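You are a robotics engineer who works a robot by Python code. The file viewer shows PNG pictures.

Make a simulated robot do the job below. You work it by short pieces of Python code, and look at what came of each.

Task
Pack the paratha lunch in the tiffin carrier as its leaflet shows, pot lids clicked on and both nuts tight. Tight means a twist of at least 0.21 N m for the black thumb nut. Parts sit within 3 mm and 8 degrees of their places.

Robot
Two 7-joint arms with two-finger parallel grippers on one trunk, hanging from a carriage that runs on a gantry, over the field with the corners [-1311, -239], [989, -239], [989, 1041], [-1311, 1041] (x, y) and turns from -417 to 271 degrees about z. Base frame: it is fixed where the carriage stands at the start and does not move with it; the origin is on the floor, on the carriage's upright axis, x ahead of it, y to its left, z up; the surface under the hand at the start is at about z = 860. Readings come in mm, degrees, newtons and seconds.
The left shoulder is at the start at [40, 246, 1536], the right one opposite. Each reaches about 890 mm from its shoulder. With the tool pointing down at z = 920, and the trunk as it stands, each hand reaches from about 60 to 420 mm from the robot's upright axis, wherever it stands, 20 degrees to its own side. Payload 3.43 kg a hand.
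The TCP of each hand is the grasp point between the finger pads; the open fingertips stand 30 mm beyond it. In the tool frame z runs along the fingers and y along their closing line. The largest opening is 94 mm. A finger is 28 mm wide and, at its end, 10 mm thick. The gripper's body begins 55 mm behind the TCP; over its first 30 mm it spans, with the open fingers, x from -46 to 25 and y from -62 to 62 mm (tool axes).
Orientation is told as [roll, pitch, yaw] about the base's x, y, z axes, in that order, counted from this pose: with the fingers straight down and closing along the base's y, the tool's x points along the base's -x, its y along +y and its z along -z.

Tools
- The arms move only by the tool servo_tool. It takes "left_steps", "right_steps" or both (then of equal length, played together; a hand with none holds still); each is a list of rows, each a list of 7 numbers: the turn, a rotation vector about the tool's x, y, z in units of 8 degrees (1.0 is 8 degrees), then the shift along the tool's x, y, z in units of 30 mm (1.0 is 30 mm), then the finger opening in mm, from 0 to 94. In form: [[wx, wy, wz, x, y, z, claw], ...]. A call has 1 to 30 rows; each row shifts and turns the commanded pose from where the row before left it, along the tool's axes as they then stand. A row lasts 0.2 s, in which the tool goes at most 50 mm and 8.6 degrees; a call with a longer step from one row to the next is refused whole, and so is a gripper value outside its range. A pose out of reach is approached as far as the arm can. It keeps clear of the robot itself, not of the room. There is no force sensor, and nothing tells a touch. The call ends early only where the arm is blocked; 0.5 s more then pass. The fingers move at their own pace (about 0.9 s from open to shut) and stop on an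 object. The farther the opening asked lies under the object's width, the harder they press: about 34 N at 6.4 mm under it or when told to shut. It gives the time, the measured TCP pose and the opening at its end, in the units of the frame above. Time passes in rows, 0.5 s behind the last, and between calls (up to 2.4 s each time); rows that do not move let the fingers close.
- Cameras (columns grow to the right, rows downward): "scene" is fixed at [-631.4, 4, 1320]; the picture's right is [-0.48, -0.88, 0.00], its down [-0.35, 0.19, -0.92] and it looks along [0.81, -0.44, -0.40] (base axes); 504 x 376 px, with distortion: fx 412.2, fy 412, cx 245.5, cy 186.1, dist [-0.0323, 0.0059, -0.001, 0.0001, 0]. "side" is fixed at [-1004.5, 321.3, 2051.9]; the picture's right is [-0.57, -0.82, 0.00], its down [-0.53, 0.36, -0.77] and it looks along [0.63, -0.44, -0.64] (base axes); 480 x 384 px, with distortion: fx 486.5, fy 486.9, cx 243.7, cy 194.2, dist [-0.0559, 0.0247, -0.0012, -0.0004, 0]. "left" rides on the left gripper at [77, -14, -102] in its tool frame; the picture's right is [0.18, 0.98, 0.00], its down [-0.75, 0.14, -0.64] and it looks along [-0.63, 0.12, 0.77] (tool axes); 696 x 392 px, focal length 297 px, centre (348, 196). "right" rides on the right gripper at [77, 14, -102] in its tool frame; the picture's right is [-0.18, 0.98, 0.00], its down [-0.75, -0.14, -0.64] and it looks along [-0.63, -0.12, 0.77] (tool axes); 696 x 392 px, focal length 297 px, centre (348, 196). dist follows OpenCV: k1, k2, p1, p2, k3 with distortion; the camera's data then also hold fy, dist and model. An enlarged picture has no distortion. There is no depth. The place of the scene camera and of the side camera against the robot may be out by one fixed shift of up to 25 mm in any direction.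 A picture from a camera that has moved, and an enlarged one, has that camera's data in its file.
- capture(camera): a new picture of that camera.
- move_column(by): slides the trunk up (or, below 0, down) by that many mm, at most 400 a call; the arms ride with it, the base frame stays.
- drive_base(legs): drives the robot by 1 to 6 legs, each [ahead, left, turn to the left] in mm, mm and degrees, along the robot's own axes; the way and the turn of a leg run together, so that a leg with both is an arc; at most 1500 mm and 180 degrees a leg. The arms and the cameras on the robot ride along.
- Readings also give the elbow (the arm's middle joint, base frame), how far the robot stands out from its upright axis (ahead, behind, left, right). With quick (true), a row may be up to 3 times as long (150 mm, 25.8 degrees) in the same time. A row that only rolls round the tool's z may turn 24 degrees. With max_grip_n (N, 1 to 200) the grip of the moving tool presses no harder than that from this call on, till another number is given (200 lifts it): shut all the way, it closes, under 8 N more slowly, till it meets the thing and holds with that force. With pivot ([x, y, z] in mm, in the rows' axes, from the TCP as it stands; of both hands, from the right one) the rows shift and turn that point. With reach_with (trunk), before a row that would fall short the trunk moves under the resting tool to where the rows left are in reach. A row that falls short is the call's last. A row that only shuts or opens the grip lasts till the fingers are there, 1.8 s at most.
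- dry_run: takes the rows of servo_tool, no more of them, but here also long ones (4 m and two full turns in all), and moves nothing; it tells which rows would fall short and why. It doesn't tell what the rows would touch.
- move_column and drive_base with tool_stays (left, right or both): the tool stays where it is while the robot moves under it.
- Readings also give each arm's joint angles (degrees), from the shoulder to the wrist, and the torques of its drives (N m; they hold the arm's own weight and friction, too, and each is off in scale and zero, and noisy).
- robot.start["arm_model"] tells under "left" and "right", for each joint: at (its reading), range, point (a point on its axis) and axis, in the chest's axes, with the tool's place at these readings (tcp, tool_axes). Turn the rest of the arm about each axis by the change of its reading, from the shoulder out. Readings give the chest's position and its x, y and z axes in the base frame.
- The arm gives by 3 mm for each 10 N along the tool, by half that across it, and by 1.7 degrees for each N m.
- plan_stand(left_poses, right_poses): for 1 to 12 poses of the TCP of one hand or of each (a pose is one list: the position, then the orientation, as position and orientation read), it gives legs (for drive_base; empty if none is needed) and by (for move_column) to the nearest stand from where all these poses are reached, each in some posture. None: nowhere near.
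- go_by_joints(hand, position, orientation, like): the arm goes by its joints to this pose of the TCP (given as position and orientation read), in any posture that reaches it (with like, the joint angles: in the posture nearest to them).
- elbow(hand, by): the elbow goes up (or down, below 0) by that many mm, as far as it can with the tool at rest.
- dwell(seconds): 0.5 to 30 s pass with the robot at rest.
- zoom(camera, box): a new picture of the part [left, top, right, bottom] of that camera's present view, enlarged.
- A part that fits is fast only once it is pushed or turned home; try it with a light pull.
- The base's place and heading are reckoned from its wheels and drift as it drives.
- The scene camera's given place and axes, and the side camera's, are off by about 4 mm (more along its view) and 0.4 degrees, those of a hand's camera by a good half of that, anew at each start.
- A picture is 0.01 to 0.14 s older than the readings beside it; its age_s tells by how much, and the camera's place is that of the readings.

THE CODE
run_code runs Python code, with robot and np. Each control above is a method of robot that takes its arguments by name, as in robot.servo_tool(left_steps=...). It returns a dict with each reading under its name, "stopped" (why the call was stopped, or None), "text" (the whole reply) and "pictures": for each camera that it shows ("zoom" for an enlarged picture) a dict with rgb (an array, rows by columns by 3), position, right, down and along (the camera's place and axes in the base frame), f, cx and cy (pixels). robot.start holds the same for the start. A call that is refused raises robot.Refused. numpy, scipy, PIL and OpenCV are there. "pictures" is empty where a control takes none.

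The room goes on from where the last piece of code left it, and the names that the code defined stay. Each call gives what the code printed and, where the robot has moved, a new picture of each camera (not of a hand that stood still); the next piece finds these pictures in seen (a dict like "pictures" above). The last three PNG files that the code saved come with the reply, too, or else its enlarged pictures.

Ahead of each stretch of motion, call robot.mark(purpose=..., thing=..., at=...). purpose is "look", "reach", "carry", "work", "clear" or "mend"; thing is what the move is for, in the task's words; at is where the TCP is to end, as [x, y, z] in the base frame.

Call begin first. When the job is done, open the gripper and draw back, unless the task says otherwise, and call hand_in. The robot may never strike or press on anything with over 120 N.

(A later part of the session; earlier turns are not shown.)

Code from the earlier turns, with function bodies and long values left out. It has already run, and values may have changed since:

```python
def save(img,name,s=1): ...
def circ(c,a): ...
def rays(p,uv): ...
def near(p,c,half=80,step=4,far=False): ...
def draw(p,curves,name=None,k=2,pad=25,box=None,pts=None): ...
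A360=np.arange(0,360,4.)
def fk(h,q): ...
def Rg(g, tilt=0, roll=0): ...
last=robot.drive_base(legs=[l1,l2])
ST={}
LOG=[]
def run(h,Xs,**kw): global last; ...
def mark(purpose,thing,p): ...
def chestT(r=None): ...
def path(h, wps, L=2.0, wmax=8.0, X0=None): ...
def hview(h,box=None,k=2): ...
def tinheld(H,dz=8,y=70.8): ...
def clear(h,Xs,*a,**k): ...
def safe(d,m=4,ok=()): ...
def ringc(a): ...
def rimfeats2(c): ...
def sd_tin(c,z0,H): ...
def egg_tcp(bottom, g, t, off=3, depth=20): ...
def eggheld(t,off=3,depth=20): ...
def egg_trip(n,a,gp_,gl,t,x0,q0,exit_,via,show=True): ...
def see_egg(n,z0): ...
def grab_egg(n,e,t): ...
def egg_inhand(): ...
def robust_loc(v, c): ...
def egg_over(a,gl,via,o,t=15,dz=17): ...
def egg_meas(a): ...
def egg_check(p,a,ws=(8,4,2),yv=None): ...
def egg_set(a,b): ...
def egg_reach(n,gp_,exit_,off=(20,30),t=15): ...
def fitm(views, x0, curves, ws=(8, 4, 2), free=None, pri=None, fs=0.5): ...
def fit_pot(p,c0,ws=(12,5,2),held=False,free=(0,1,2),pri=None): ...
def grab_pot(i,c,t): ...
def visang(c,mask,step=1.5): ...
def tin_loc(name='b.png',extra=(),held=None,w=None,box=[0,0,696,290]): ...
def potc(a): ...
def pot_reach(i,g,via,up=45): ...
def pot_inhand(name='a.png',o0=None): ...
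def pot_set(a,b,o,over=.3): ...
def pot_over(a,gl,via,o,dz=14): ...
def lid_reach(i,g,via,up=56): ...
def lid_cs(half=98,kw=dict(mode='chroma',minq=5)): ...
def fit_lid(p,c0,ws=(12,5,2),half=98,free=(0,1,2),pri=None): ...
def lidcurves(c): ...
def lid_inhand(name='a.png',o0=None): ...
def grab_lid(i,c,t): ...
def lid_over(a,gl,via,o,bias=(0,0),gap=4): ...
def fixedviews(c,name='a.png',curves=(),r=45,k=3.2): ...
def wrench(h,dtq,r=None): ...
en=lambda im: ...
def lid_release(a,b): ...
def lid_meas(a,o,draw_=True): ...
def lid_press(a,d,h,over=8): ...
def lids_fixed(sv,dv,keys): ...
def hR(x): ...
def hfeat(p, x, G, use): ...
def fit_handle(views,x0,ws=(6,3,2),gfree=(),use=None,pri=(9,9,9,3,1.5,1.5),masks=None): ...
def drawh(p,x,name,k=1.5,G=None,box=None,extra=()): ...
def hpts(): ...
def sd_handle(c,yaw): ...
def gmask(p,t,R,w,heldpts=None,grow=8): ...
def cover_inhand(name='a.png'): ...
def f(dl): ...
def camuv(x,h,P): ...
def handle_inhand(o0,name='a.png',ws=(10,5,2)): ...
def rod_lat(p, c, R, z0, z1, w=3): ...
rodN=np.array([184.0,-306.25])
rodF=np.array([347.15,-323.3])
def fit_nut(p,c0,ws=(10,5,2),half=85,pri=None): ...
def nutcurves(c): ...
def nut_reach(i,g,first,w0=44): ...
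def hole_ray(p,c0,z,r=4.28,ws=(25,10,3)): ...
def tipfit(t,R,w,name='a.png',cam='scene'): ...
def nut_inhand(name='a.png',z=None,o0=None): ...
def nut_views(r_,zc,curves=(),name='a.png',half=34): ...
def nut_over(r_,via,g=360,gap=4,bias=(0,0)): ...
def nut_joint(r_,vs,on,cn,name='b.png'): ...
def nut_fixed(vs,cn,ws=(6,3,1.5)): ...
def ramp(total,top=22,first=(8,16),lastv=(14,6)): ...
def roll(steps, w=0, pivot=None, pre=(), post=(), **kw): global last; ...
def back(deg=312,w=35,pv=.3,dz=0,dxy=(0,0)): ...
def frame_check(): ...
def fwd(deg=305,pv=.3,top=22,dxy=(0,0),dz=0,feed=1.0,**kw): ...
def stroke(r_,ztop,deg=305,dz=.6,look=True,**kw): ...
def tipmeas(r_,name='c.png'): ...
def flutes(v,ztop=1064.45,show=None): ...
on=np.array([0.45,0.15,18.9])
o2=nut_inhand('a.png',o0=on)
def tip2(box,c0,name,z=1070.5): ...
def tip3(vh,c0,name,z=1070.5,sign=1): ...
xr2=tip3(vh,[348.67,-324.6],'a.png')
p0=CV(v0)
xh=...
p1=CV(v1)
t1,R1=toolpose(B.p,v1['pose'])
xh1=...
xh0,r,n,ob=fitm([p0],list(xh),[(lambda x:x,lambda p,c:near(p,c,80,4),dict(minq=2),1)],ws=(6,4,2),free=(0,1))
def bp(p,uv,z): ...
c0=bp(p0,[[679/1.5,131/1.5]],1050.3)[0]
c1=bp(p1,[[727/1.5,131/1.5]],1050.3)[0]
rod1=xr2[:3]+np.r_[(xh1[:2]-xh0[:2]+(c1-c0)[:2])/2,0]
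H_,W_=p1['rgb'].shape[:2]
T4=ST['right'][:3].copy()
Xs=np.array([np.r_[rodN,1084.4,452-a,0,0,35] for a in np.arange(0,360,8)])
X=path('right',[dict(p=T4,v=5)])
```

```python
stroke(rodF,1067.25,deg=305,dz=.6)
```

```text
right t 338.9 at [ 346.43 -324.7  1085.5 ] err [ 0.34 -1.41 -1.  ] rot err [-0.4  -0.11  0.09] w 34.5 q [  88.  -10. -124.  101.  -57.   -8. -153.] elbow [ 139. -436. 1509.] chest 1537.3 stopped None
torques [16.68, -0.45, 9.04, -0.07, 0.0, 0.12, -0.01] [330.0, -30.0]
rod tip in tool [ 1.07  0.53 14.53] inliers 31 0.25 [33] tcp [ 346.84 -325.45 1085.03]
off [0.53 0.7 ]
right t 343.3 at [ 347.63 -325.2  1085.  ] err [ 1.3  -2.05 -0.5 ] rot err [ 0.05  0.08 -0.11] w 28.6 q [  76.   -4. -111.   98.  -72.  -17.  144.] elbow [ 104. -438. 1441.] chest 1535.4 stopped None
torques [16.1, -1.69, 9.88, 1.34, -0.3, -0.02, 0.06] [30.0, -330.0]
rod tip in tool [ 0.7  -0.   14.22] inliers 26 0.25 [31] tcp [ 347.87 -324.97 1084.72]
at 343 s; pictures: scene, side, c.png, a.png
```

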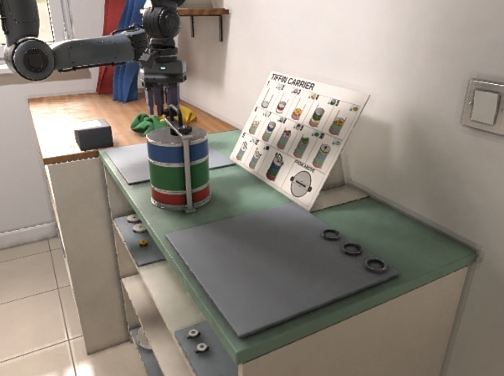

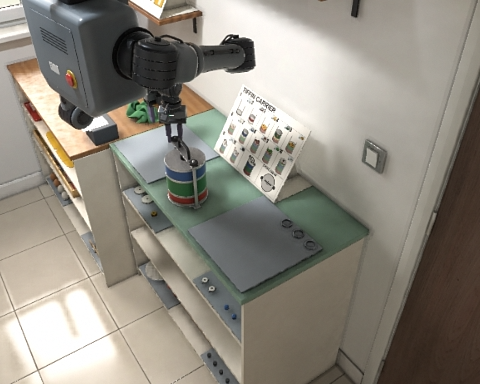

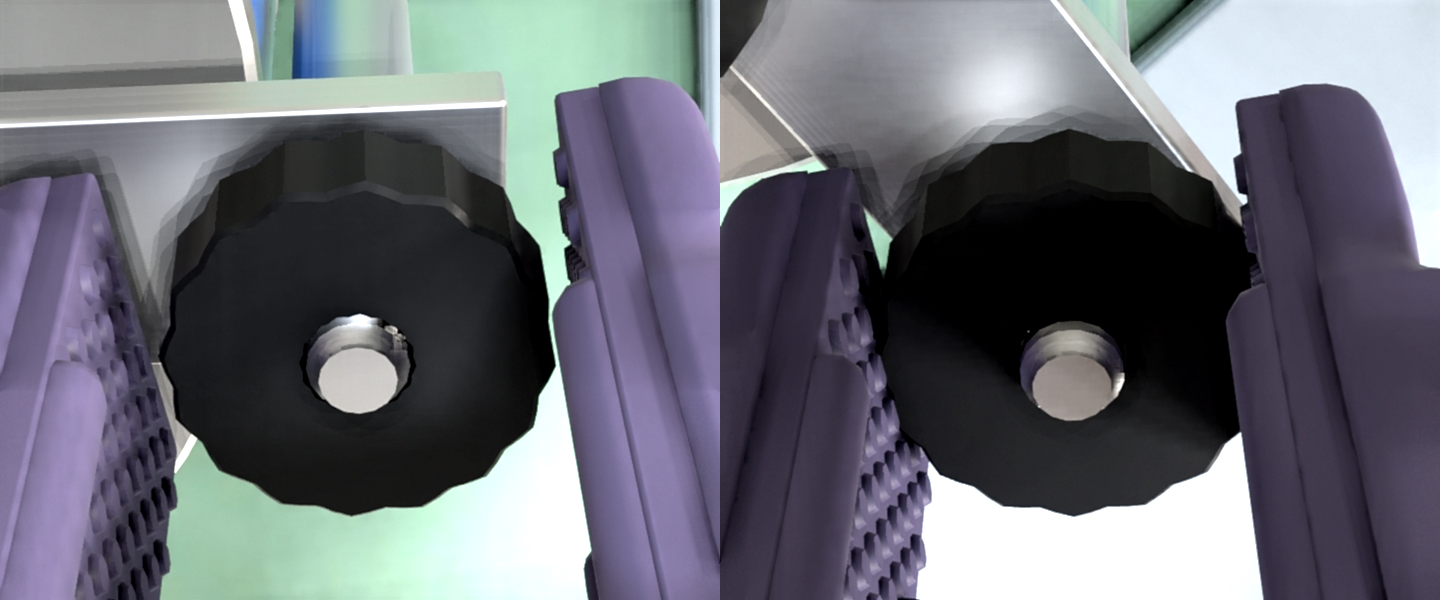

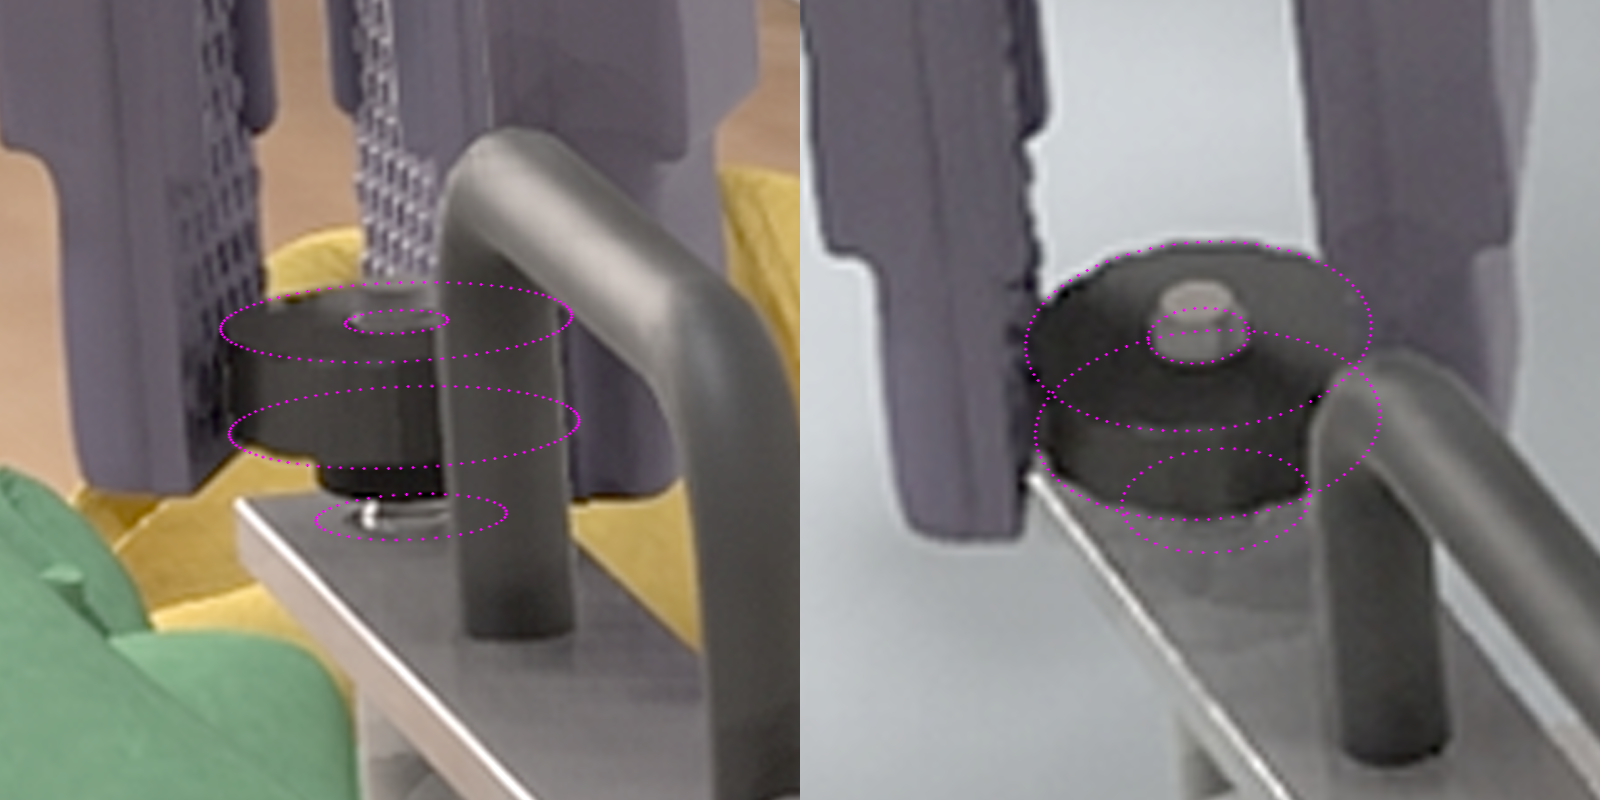

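```python
def stroke(r_,ztop,deg=305,dz=.6,look=True,dxy=(0,0),**kw):
    back(deg,dz=dz,dxy=dxy); xr,t,R=tipmeas(r_,None); off=R@(R.T@(xr[:3]-t)-[.3,0,0]); print('off',off[:2]); stroke.ref=hview('right',[290,100,410,200],6)
    if np.linalg.norm(off[:2])>2.2: print('CHECK'); return
    fwd(kw.pop('fdeg',deg),dxy=.7*off[:2] if np.linalg.norm(off[:2])>1.0 else (0,0),**kw)
    if look:
        tipmeas(r_,None); v=hview('right',[290,100,410,200],6); stroke.end=v; save(np.hstack([en(stroke.ref['rgb']),en(v['rgb'])]),'c.png')
        nut_views(r_,1066.6,nutcurves(np.r_[r_,ztop])+[circ([*r_,1050.5,8],A360[::2])])
stroke(rodF,1066.2,deg=305,dz=1.0,dxy=(0.3,0.5))
```

```text
right t 347.6 at [ 347.63 -325.   1085.7 ] err [ 1.24 -2.21 -0.8 ] rot err [ 0.    0.   -0.11] w 34.3 q [  90.  -11. -125.  101.  -56.   -6. -152.] elbow [ 144. -437. 1516.] chest 1534.0 stopped None
torques [16.83, 0.17, 8.68, 0.33, -0.08, 0.01, 0.04] [330.0, -30.0]
rod tip in tool [ 0.57 -0.05 14.87] inliers 32 0.23 [34] tcp [ 347.98 -324.88 1085.37]
off [-0.07  0.27]
right t 352.2 at [ 348.13 -324.   1084.8 ] err [ 1.5  -1.35 -0.7 ] rot err [-0.25  0.16 -0.41] w 28.9 q [  76.   -4. -112.   98.  -72.  -16.  145.] elbow [ 107. -440. 1448.] chest 1535.7 stopped None
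torques [15.76, -1.81, 9.52, 0.99, -0.03, 0.06, 0.0] [30.0, -330.0]
rod tip in tool [ 0.41 -0.02 14.24] inliers 25 0.25 [29] tcp [ 348.2  -324.48 1084.74]
at 352 s; pictures: scene, side, c.png, a.png
```

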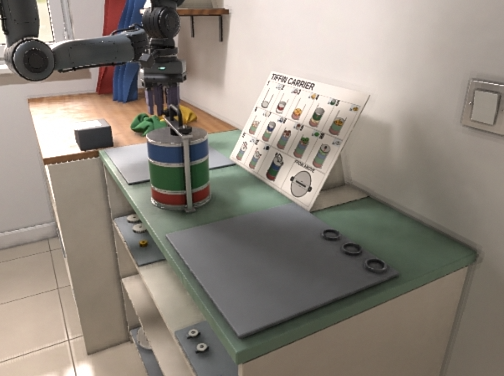

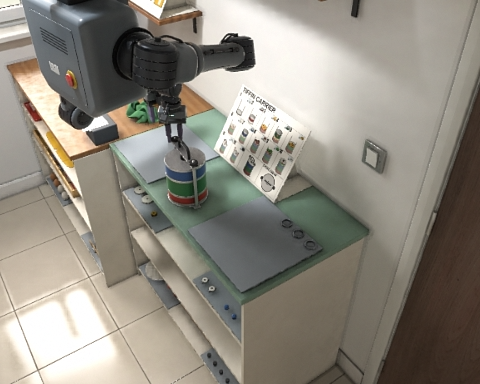

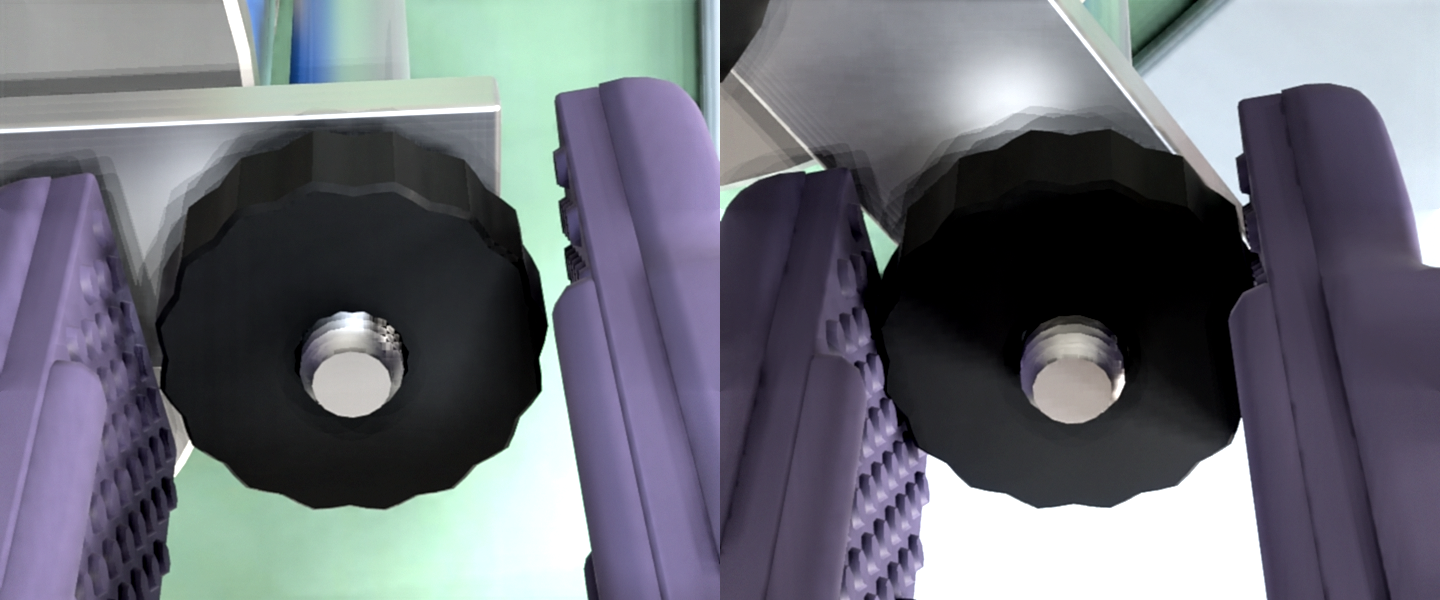

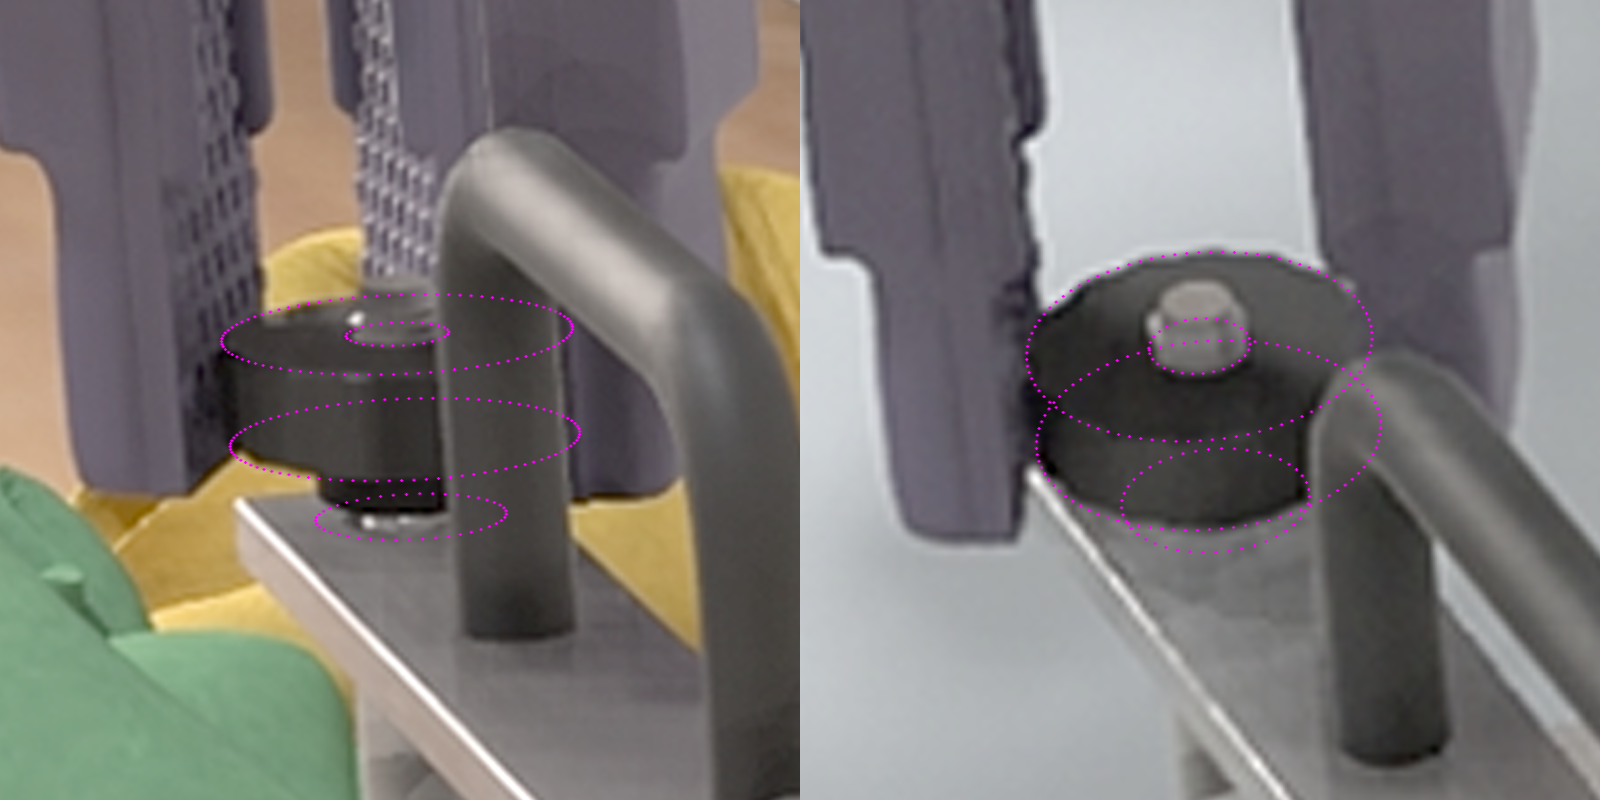

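```python
stroke(rodF,1065.15,deg=305,dz=1.0)
```

```text
right t 356.2 at [ 346.63 -322.8  1084.8 ] err [ 0.24 -0.01 -1.7 ] rot err [-0.1  -0.   -0.01] w 35.2 q [  90.  -11. -126.  101.  -55.   -6. -152.] elbow [ 145. -433. 1519.] chest 1535.2 stopped None
torques [16.55, 0.11, 9.03, 0.38, -0.14, 0.11, 0.04] [330.0, -30.0]
rod tip in tool [ 0.26  0.33 14.21] inliers 26 0.25 [31] tcp [ 346.99 -324.02 1084.71]
off [ 0.33 -0.07]
right t 360.6 at [ 346.63 -323.8  1083.9 ] err [-0.   -1.15 -1.6 ] rot err [-0.    0.36 -0.11] w 29.4 q [  77.   -4. -112.   98.  -71.  -16.  145.] elbow [ 108. -437. 1451.] chest 1536.4 stopped None
torques [16.09, -2.83, 10.51, 0.98, 0.27, -0.18, 0.07] [30.0, -330.0]
rod tip in tool [-0.36 -0.05 14.16] inliers 23 0.23 [28] tcp [ 346.99 -324.19 1084.66]
at 361 s; pictures: scene, side, c.png, a.png
```

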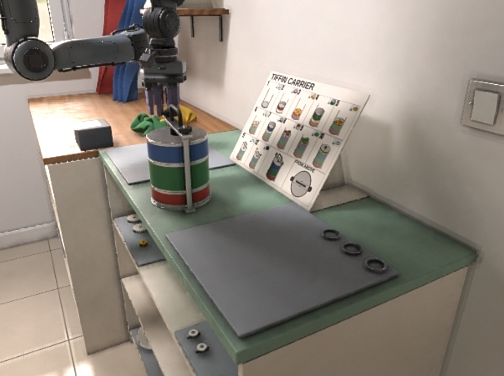

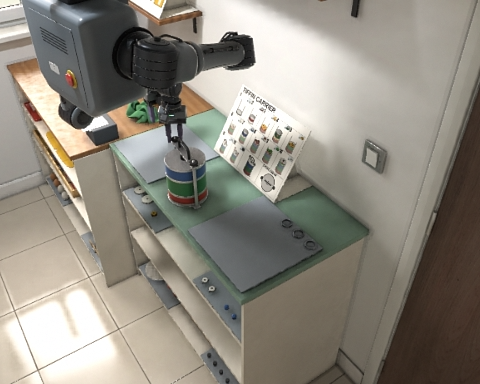

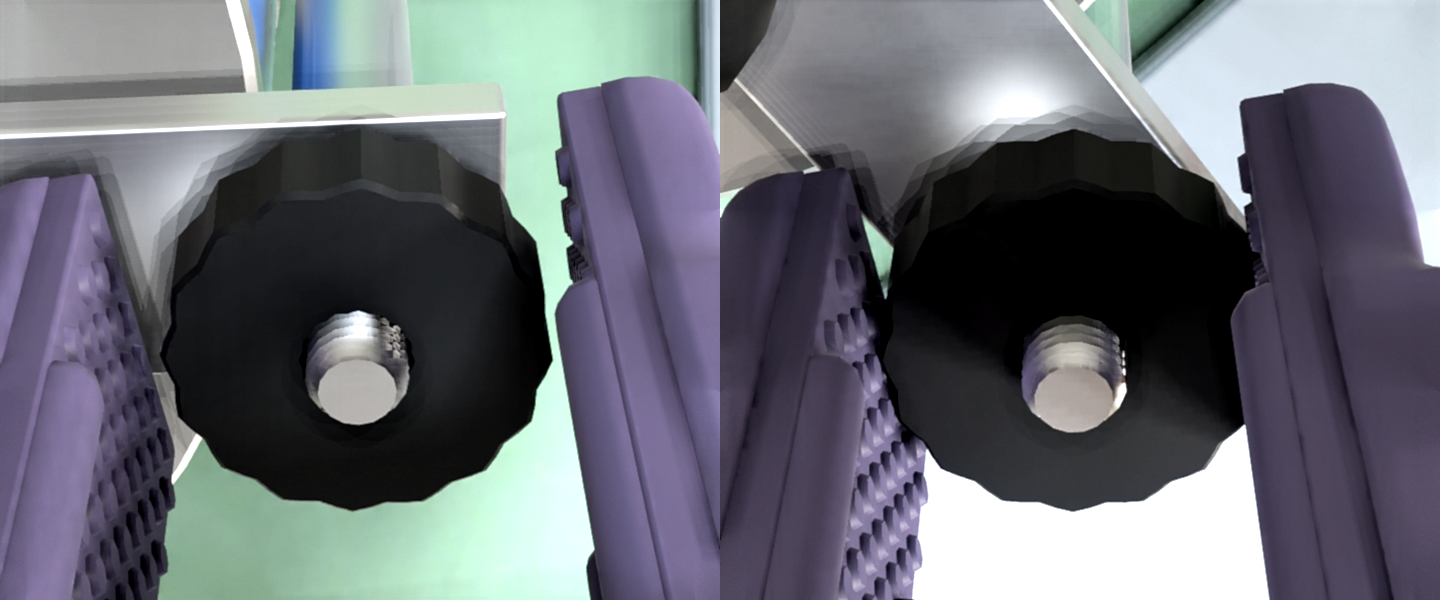

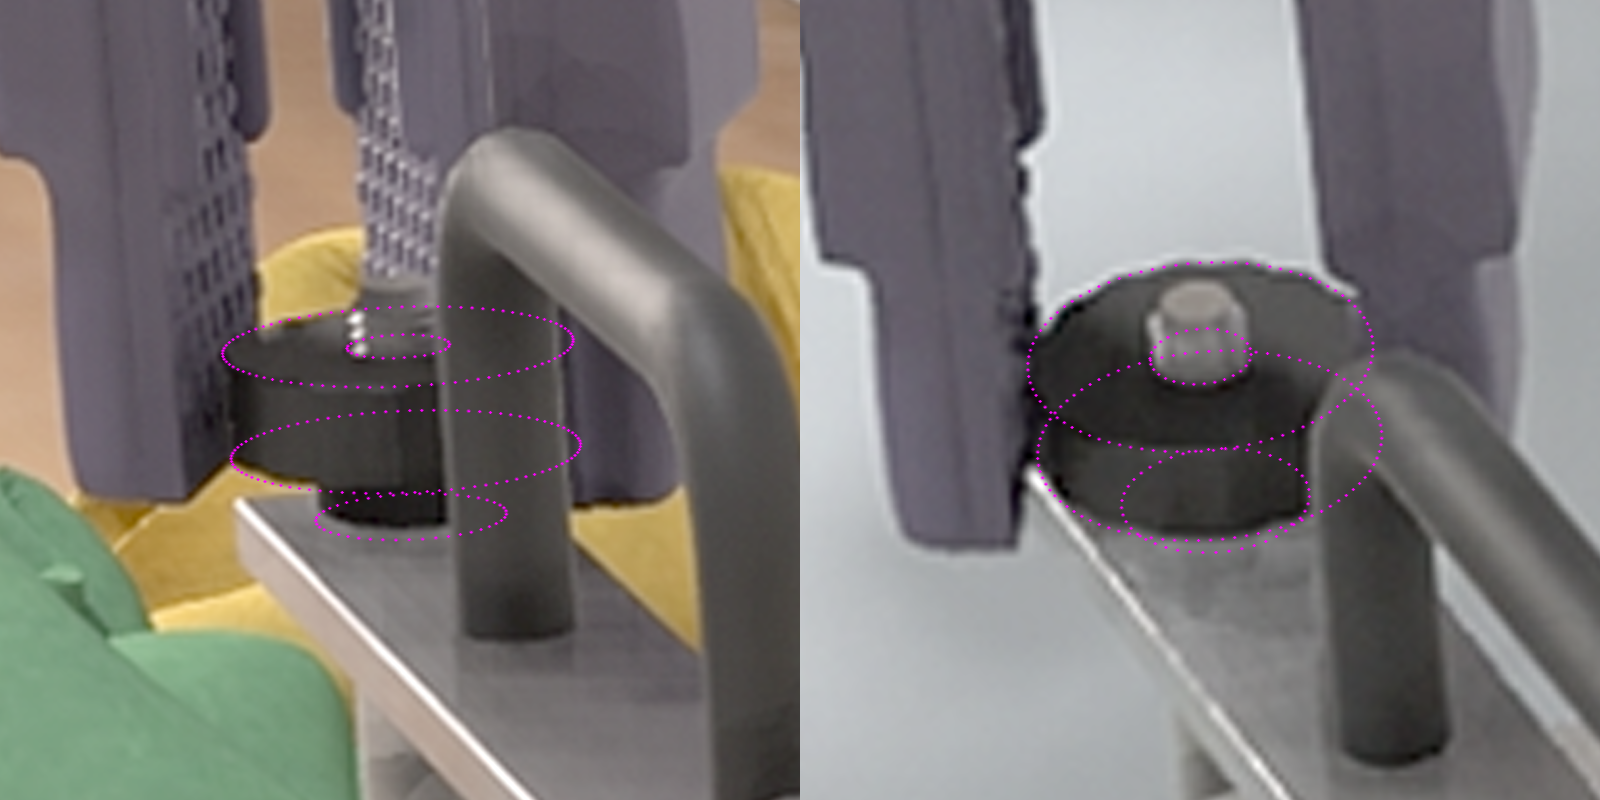

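```python
stroke(rodF,1064.5,deg=305,dz=1.5,fdeg=195,feed=.7,max_grip_n=24)
print(flutes(stroke.ref),flutes(stroke.end))
```

```text
right t 364.8 at [ 346.63 -325.2  1086.9 ] err [ 0.24 -2.41 -0.1 ] rot err [-0.4  -0.11  0.09] w 35.2 q [  88.  -10. -124.  101.  -57.   -8. -153.] elbow [ 140. -439. 1512.] chest 1536.5 stopped None
torques [15.91, 0.03, 8.56, 0.43, 0.04, 0.05, 0.07] [330.0, -30.0]
rod tip in tool [ 1.51  0.29 15.53] inliers 23 0.2 [27] tcp [ 347.01 -324.85 1086.04]
off [0.27 1.12]
right t 368.5 at [ 346.83 -323.9  1085.2 ] err [ 0.19 -2.49 -1.1 ] rot err [-0.17  0.14 -0.41] w 29.1 q [  78.   -4. -113.   98.  -70.  -15.   36.] elbow [ 112. -439. 1452.] chest 1536.2 stopped None
torques [14.73, -3.67, 10.05, 2.85, 0.11, 0.9, 0.08] [140.0, -220.0]
rod tip in tool [ 0.32  0.06 14.77] inliers 22 0.19 [24] tcp [ 346.87 -324.17 1085.27]
[(np.float64(0.09), 16, np.float64(0.3), np.float64(22.1)), (np.float64(0.33), 17, np.float64(0.29), np.float64(9.63))] 149
[(np.float64(0.06), 16, np.float64(0.3), np.float64(22.27)), (np.float64(0.44), 15, np.float64(0.28), np.float64(12.35))] 149
22.1 22.27
at 368 s; pictures: scene, right, side, c.png, a.png
```

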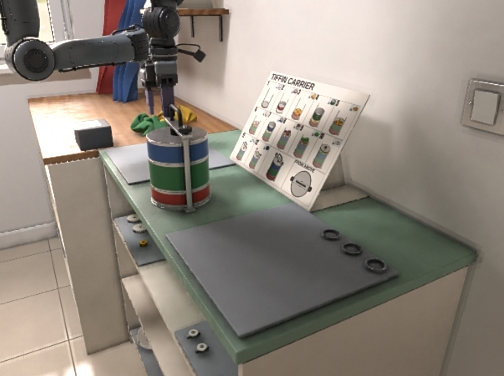

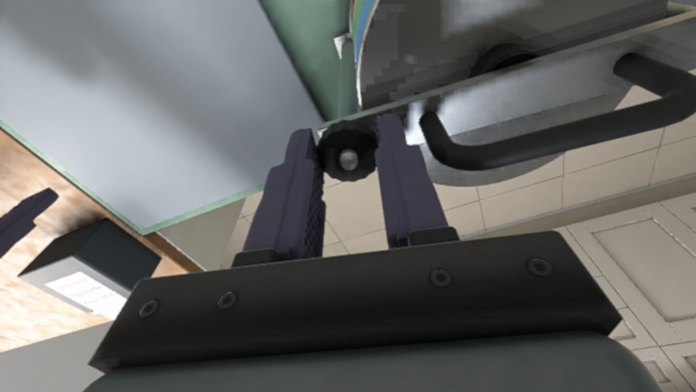

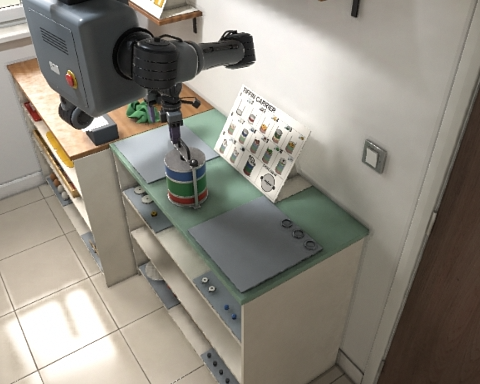

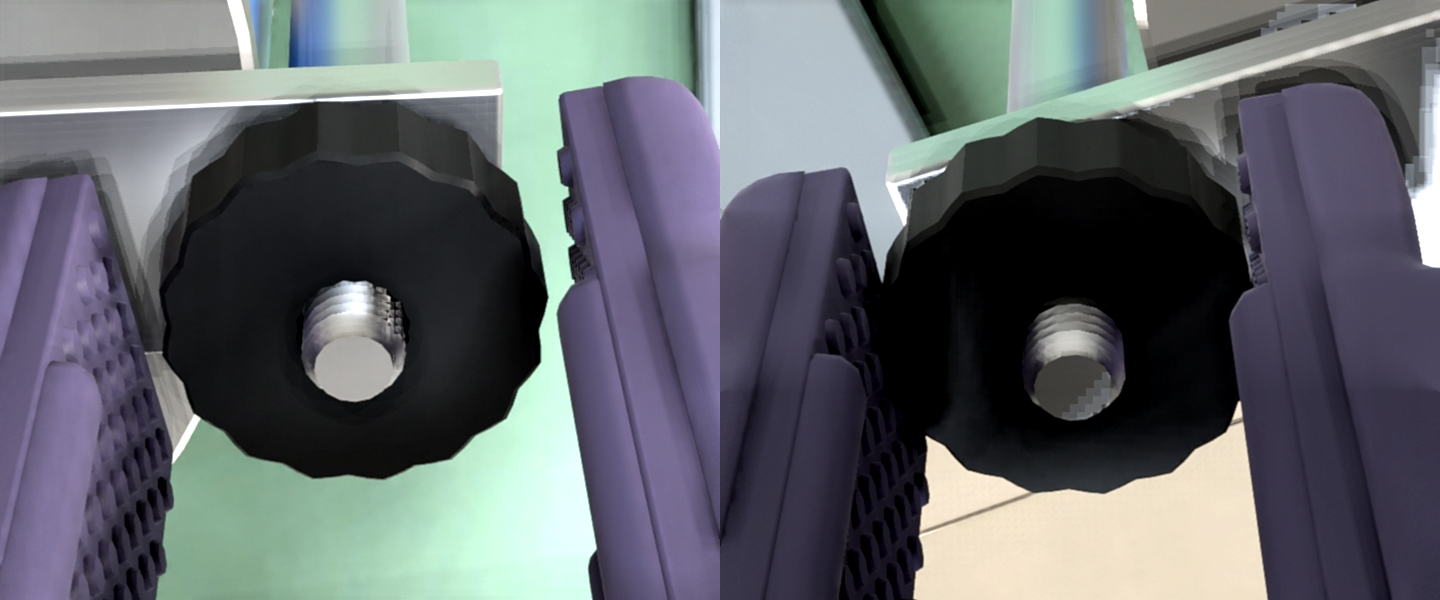

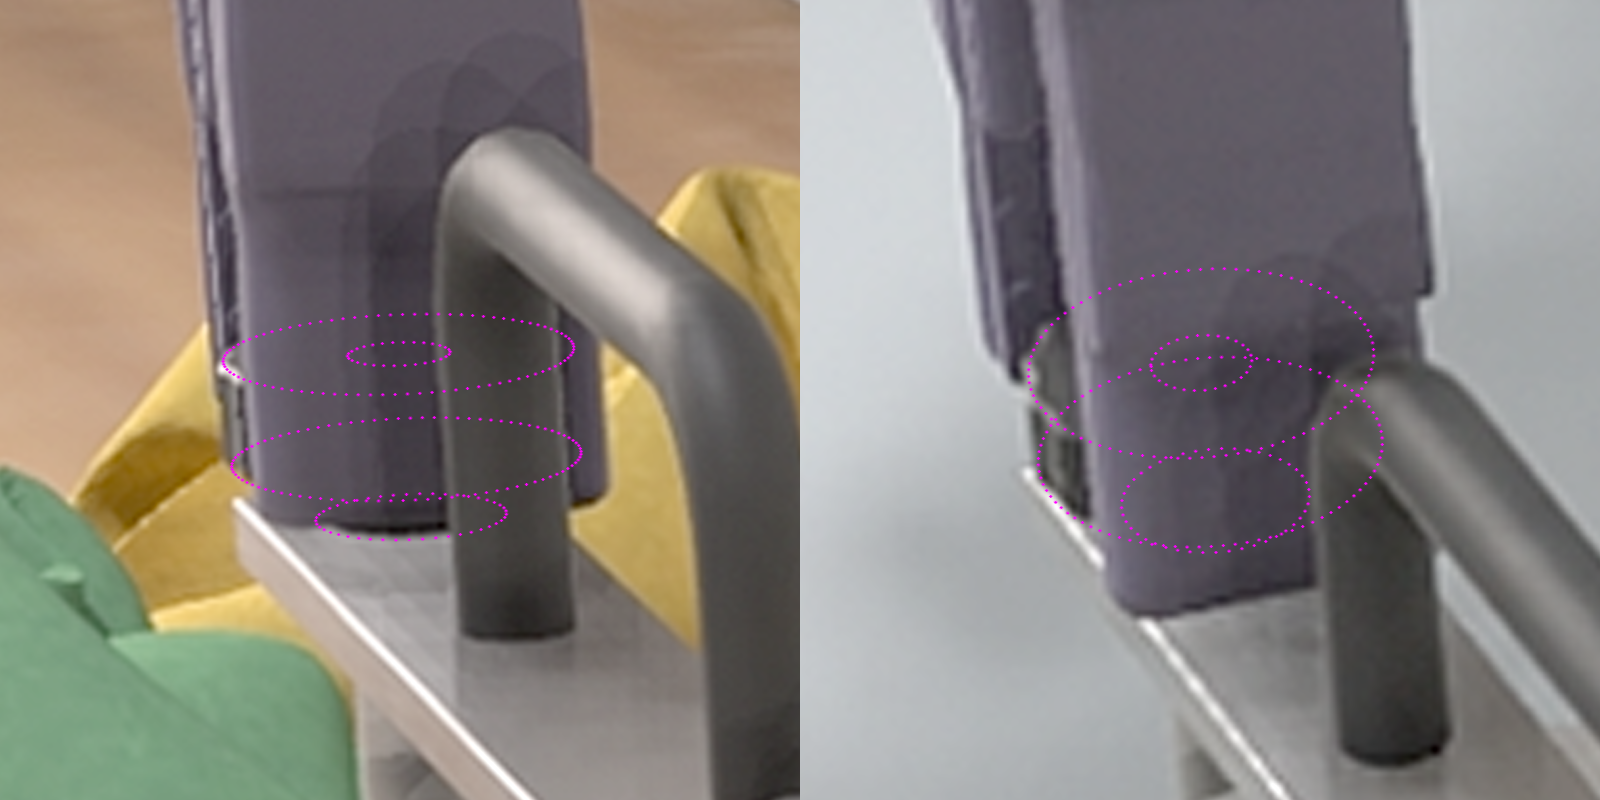

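```python
frame_check()
for h,x,r in LOG[-10:]: print(np.round(x[:4],1),r['right_joint torques'])
c,Rch=chestT(); q=np.array(last['right_joint angles'],float); t,R,pts,axs=fk('right',q); pts=pts@Rch.T+c; axs=axs@Rch.T; P_=np.r_[rodF,1060]
J=np.cross(axs,P_-pts)/1000; print(np.round(J,3))
```

```text
tin [ 266.29 -315.28  974.93    0.17    0.54] n [66, 66, 5, 65, 65, 13] res 0.25
rodN lateral [0. 6.] [0.07 5.93]
[ 346.  -323.4 1085.9  452. ] [14.13, -0.41, 6.28, -1.6, 0.1, -0.53, -0.03]
[ 346.3 -323.2 1085.9  147. ] [15.61, -0.89, 7.8, 0.11, -0.14, -0.42, 0.07]
[ 346.1 -323.3 1086.5  452. ] [16.68, -0.45, 9.04, -0.07, 0.0, 0.12, -0.01]
[ 346.3 -323.2 1085.5  147. ] [16.1, -1.69, 9.88, 1.34, -0.3, -0.02, 0.06]
[ 346.4 -322.8 1086.5  452. ] [16.83, 0.17, 8.68, 0.33, -0.08, 0.01, 0.04]
[ 346.6 -322.7 1085.5  147. ] [15.76, -1.81, 9.52, 0.99, -0.03, 0.06, 0.0]
[ 346.4 -322.8 1086.5  452. ] [16.55, 0.11, 9.03, 0.38, -0.14, 0.11, 0.04]
[ 346.6 -322.7 1085.5  147. ] [16.09, -2.83, 10.51, 0.98, 0.27, -0.18, 0.07]
[ 346.4 -322.8 1087.   452. ] [15.91, 0.03, 8.56, 0.43, 0.04, 0.05, 0.07]
[ 346.6 -321.4 1086.3  257. ] [14.73, -3.67, 10.05, 2.85, 0.11, 0.9, 0.08]
[[ 0.08 -0.47  0.25]
 [-0.29 -0.36 -0.06]
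 [ 0.41  0.05  0.28]
 [-0.07  0.38  0.07]
 [ 0.27  0.11  0.  ]
 [-0.08  0.2   0.  ]
 [ 0.   -0.   -0.  ]]
at 368 s; pictures: 1440_zoom.png, 1441_zoom.png, 1442_zoom.png
```

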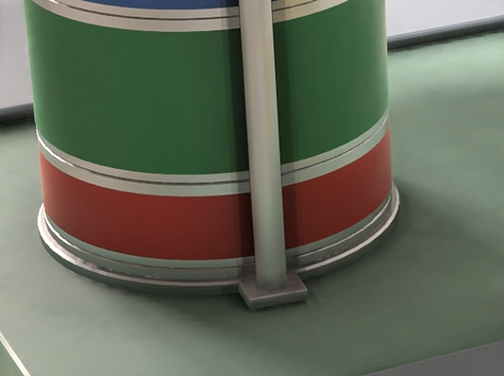

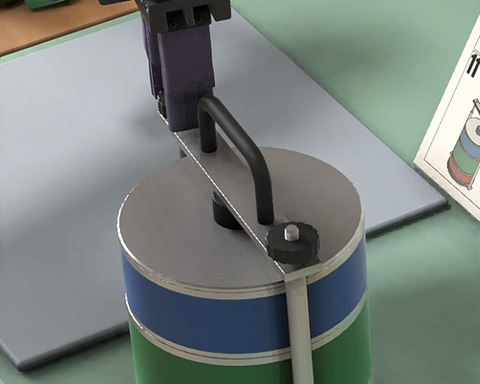

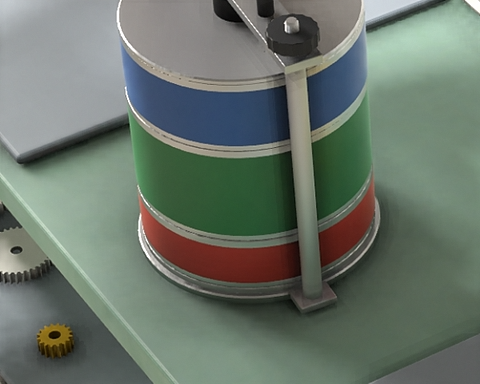

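```python
mark('work','black thumb nut',np.r_[rodF,1085])
d=Rg(*ST['right'][3:6]).T@np.r_[0,-.7,0]/30
roll([8,8,6,4],w=0,pivot=[.3,0,0],pre=[[0,0,.5,*map(float,d),0]])
v=hview('right',[290,100,410,200],6); print(flutes(v))
```

```text
right t 369.8 at [ 346.83 -323.9  1085.2 ] err [ 0.06 -1.71 -1.1 ] rot err [-0.15  0.28 -0.01] w 29.1 q [  77.   -4. -112.   98.  -71.  -16.   65.] elbow [ 108. -440. 1448.] chest 1536.3 stopped None
torques [15.02, -2.79, 11.02, 2.24, 0.43, 0.33, 0.12] [110.0, -250.0]
[(np.float64(0.08), 16, np.float64(0.3), np.float64(22.38)), (np.float64(0.39), 15, np.float64(0.28), np.float64(12.54))] 147
22.38
at 370 s; pictures: scene, right, side, 1445_zoom.png, 1446_zoom.png, 1447_zoom.png
```

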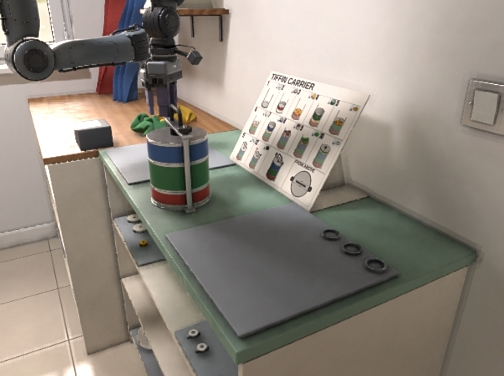

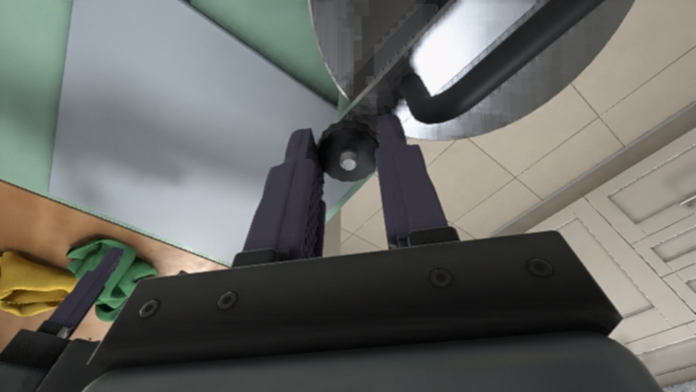

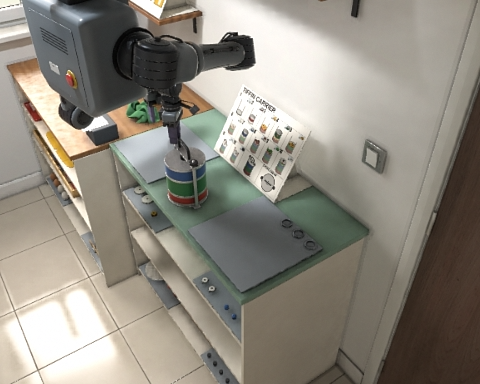

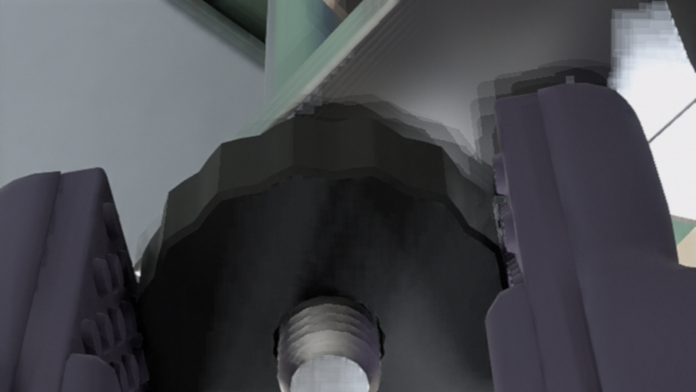

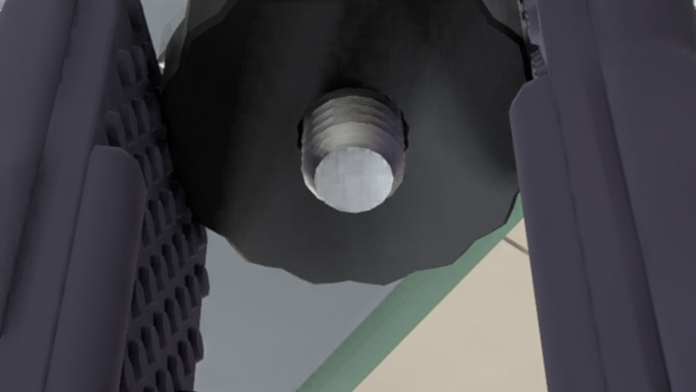

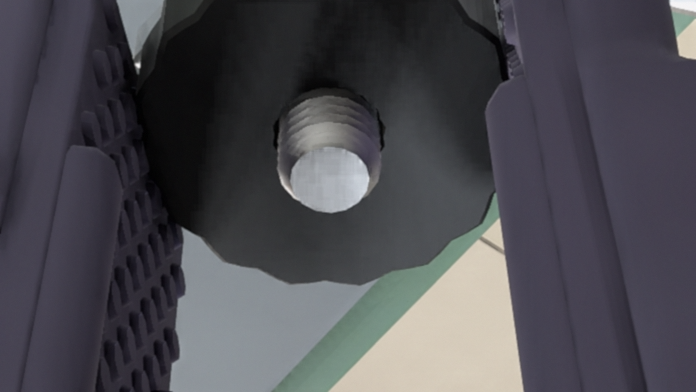

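```python
print([(round(x[3]),r['right_joint torques'][6],r['time_s']) for h,x,r in LOG if h=='right' and 300<r['time_s']<315])
roll([5,7,7,5,4,2],w=0,pivot=[.3,0,0])
v=hview('right',[290,100,410,200],6); print(flutes(v)); save(en(v['rgb']),'a.png')
```

```text
[(452, 0.06, 302.0), (147, 0.15, 307.2), (132, 0.22, 308.1), (222, 0.01, 310.3), (197, -0.05, 312.8), (189, 0.36, 313.6), (184, 0.5, 314.2)]
right t 371.5 at [ 348.33 -323.2  1085.8 ] err [ 1.48 -0.88 -0.5 ] rot err [-0.07 -0.13  0.39] w 28.5 q [  78.   -4. -113.   98.  -70.  -15.   95.] elbow [ 106. -436. 1452.] chest 1535.9 stopped None
torques [15.89, -0.31, 8.96, 1.98, -0.7, 0.31, 0.15] [80.0, -280.0]
[(np.float64(0.1), 16, np.float64(0.3), np.float64(14.33)), (np.float64(0.36), 15, np.float64(0.28), np.float64(3.95))] 149
14.33
at 372 s; pictures: scene, right, side, a.png
```

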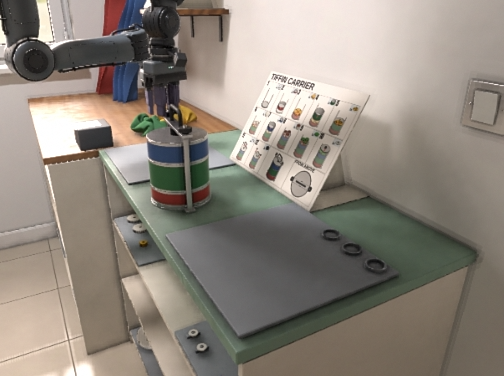

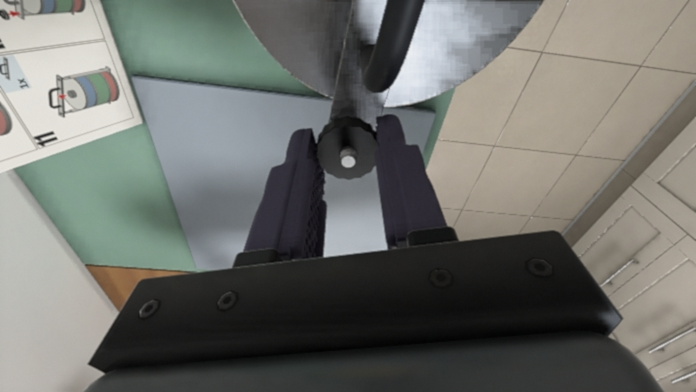

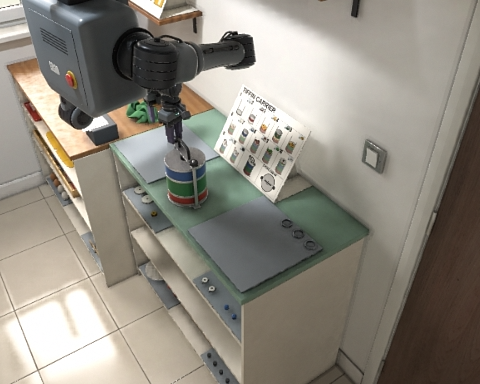

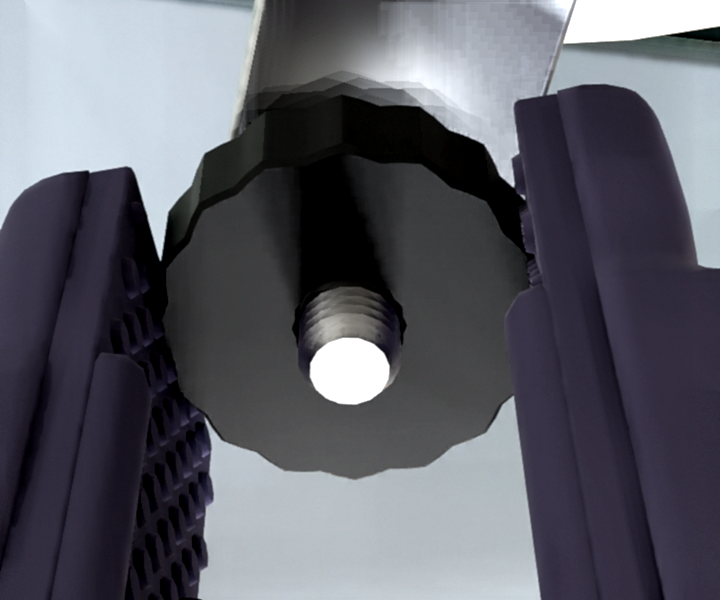

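```python
roll([4,4],w=0,pivot=[.3,0,0])
v=hview('right',[290,100,410,200],6); print(flutes(v)); save(en(v['rgb']),'a.png')
```

```text
right t 372.2 at [ 348.03 -323.5  1085.8 ] err [ 1.17 -1.14 -0.5 ] rot err [ 0.11 -0.08  0.79] w 28.3 q [  77.   -4. -112.   98.  -71.  -16.  102.] elbow [ 102. -437. 1447.] chest 1535.9 stopped None
torques [15.2, -2.38, 9.64, 1.94, -0.36, 0.64, 0.35] [70.0, -290.0]
[(np.float64(0.11), 16, np.float64(0.3), np.float64(16.04)), (np.float64(0.37), 15, np.float64(0.28), np.float64(5.76))] 149
16.04
at 372 s; pictures: scene, right, side, a.png
```

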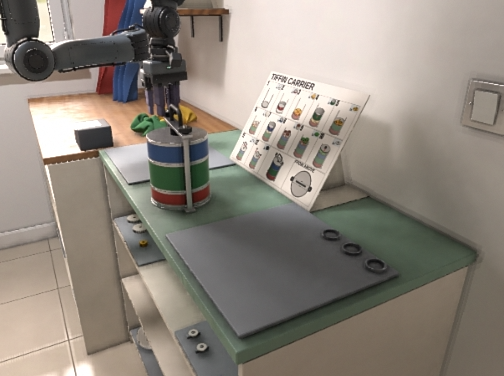

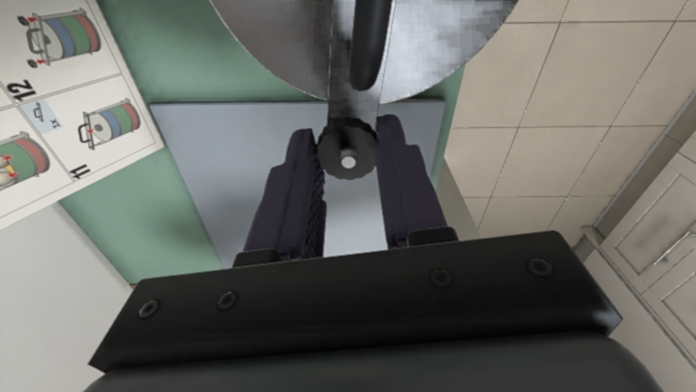

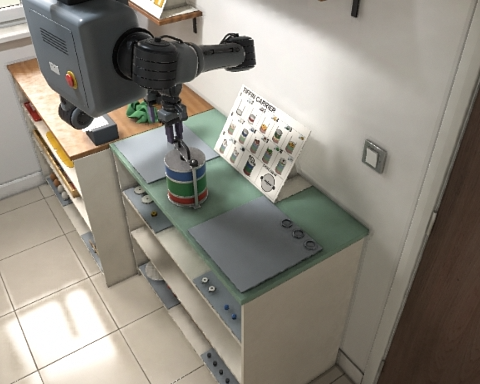

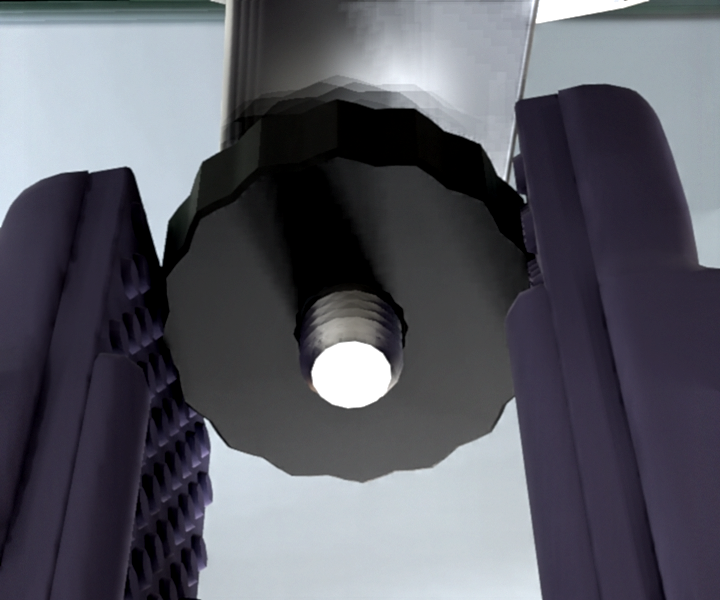

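```python
roll([2.5,2.],w=0,pivot=[.3,0,0])
v=hview('right',[290,100,410,200],6); print(flutes(v)); frame_check(); save(en(v['rgb']),'a.png')
```

```text
right t 372.9 at [ 347.43 -322.7  1085.6 ] err [ 0.56 -0.32 -0.7 ] rot err [ 0.01 -0.1   0.69] w 28.3 q [  77.   -4. -113.   98.  -70.  -16.  107.] elbow [ 105. -436. 1451.] chest 1538.2 stopped None
torques [16.54, -2.0, 9.81, 1.64, -0.18, 0.28, 0.45] [70.0, -300.0]
[(np.float64(0.11), 16, np.float64(0.3), np.float64(17.44)), (np.float64(0.36), 15, np.float64(0.29), np.float64(7.21))] 149
17.44
tin [ 266.25 -315.26  974.95    0.18    0.53] n [66, 66, 4, 66, 65, 13] res 0.25
rodN lateral [0. 6.] [0.07 5.93]
at 373 s; pictures: scene, right, side, a.png
```

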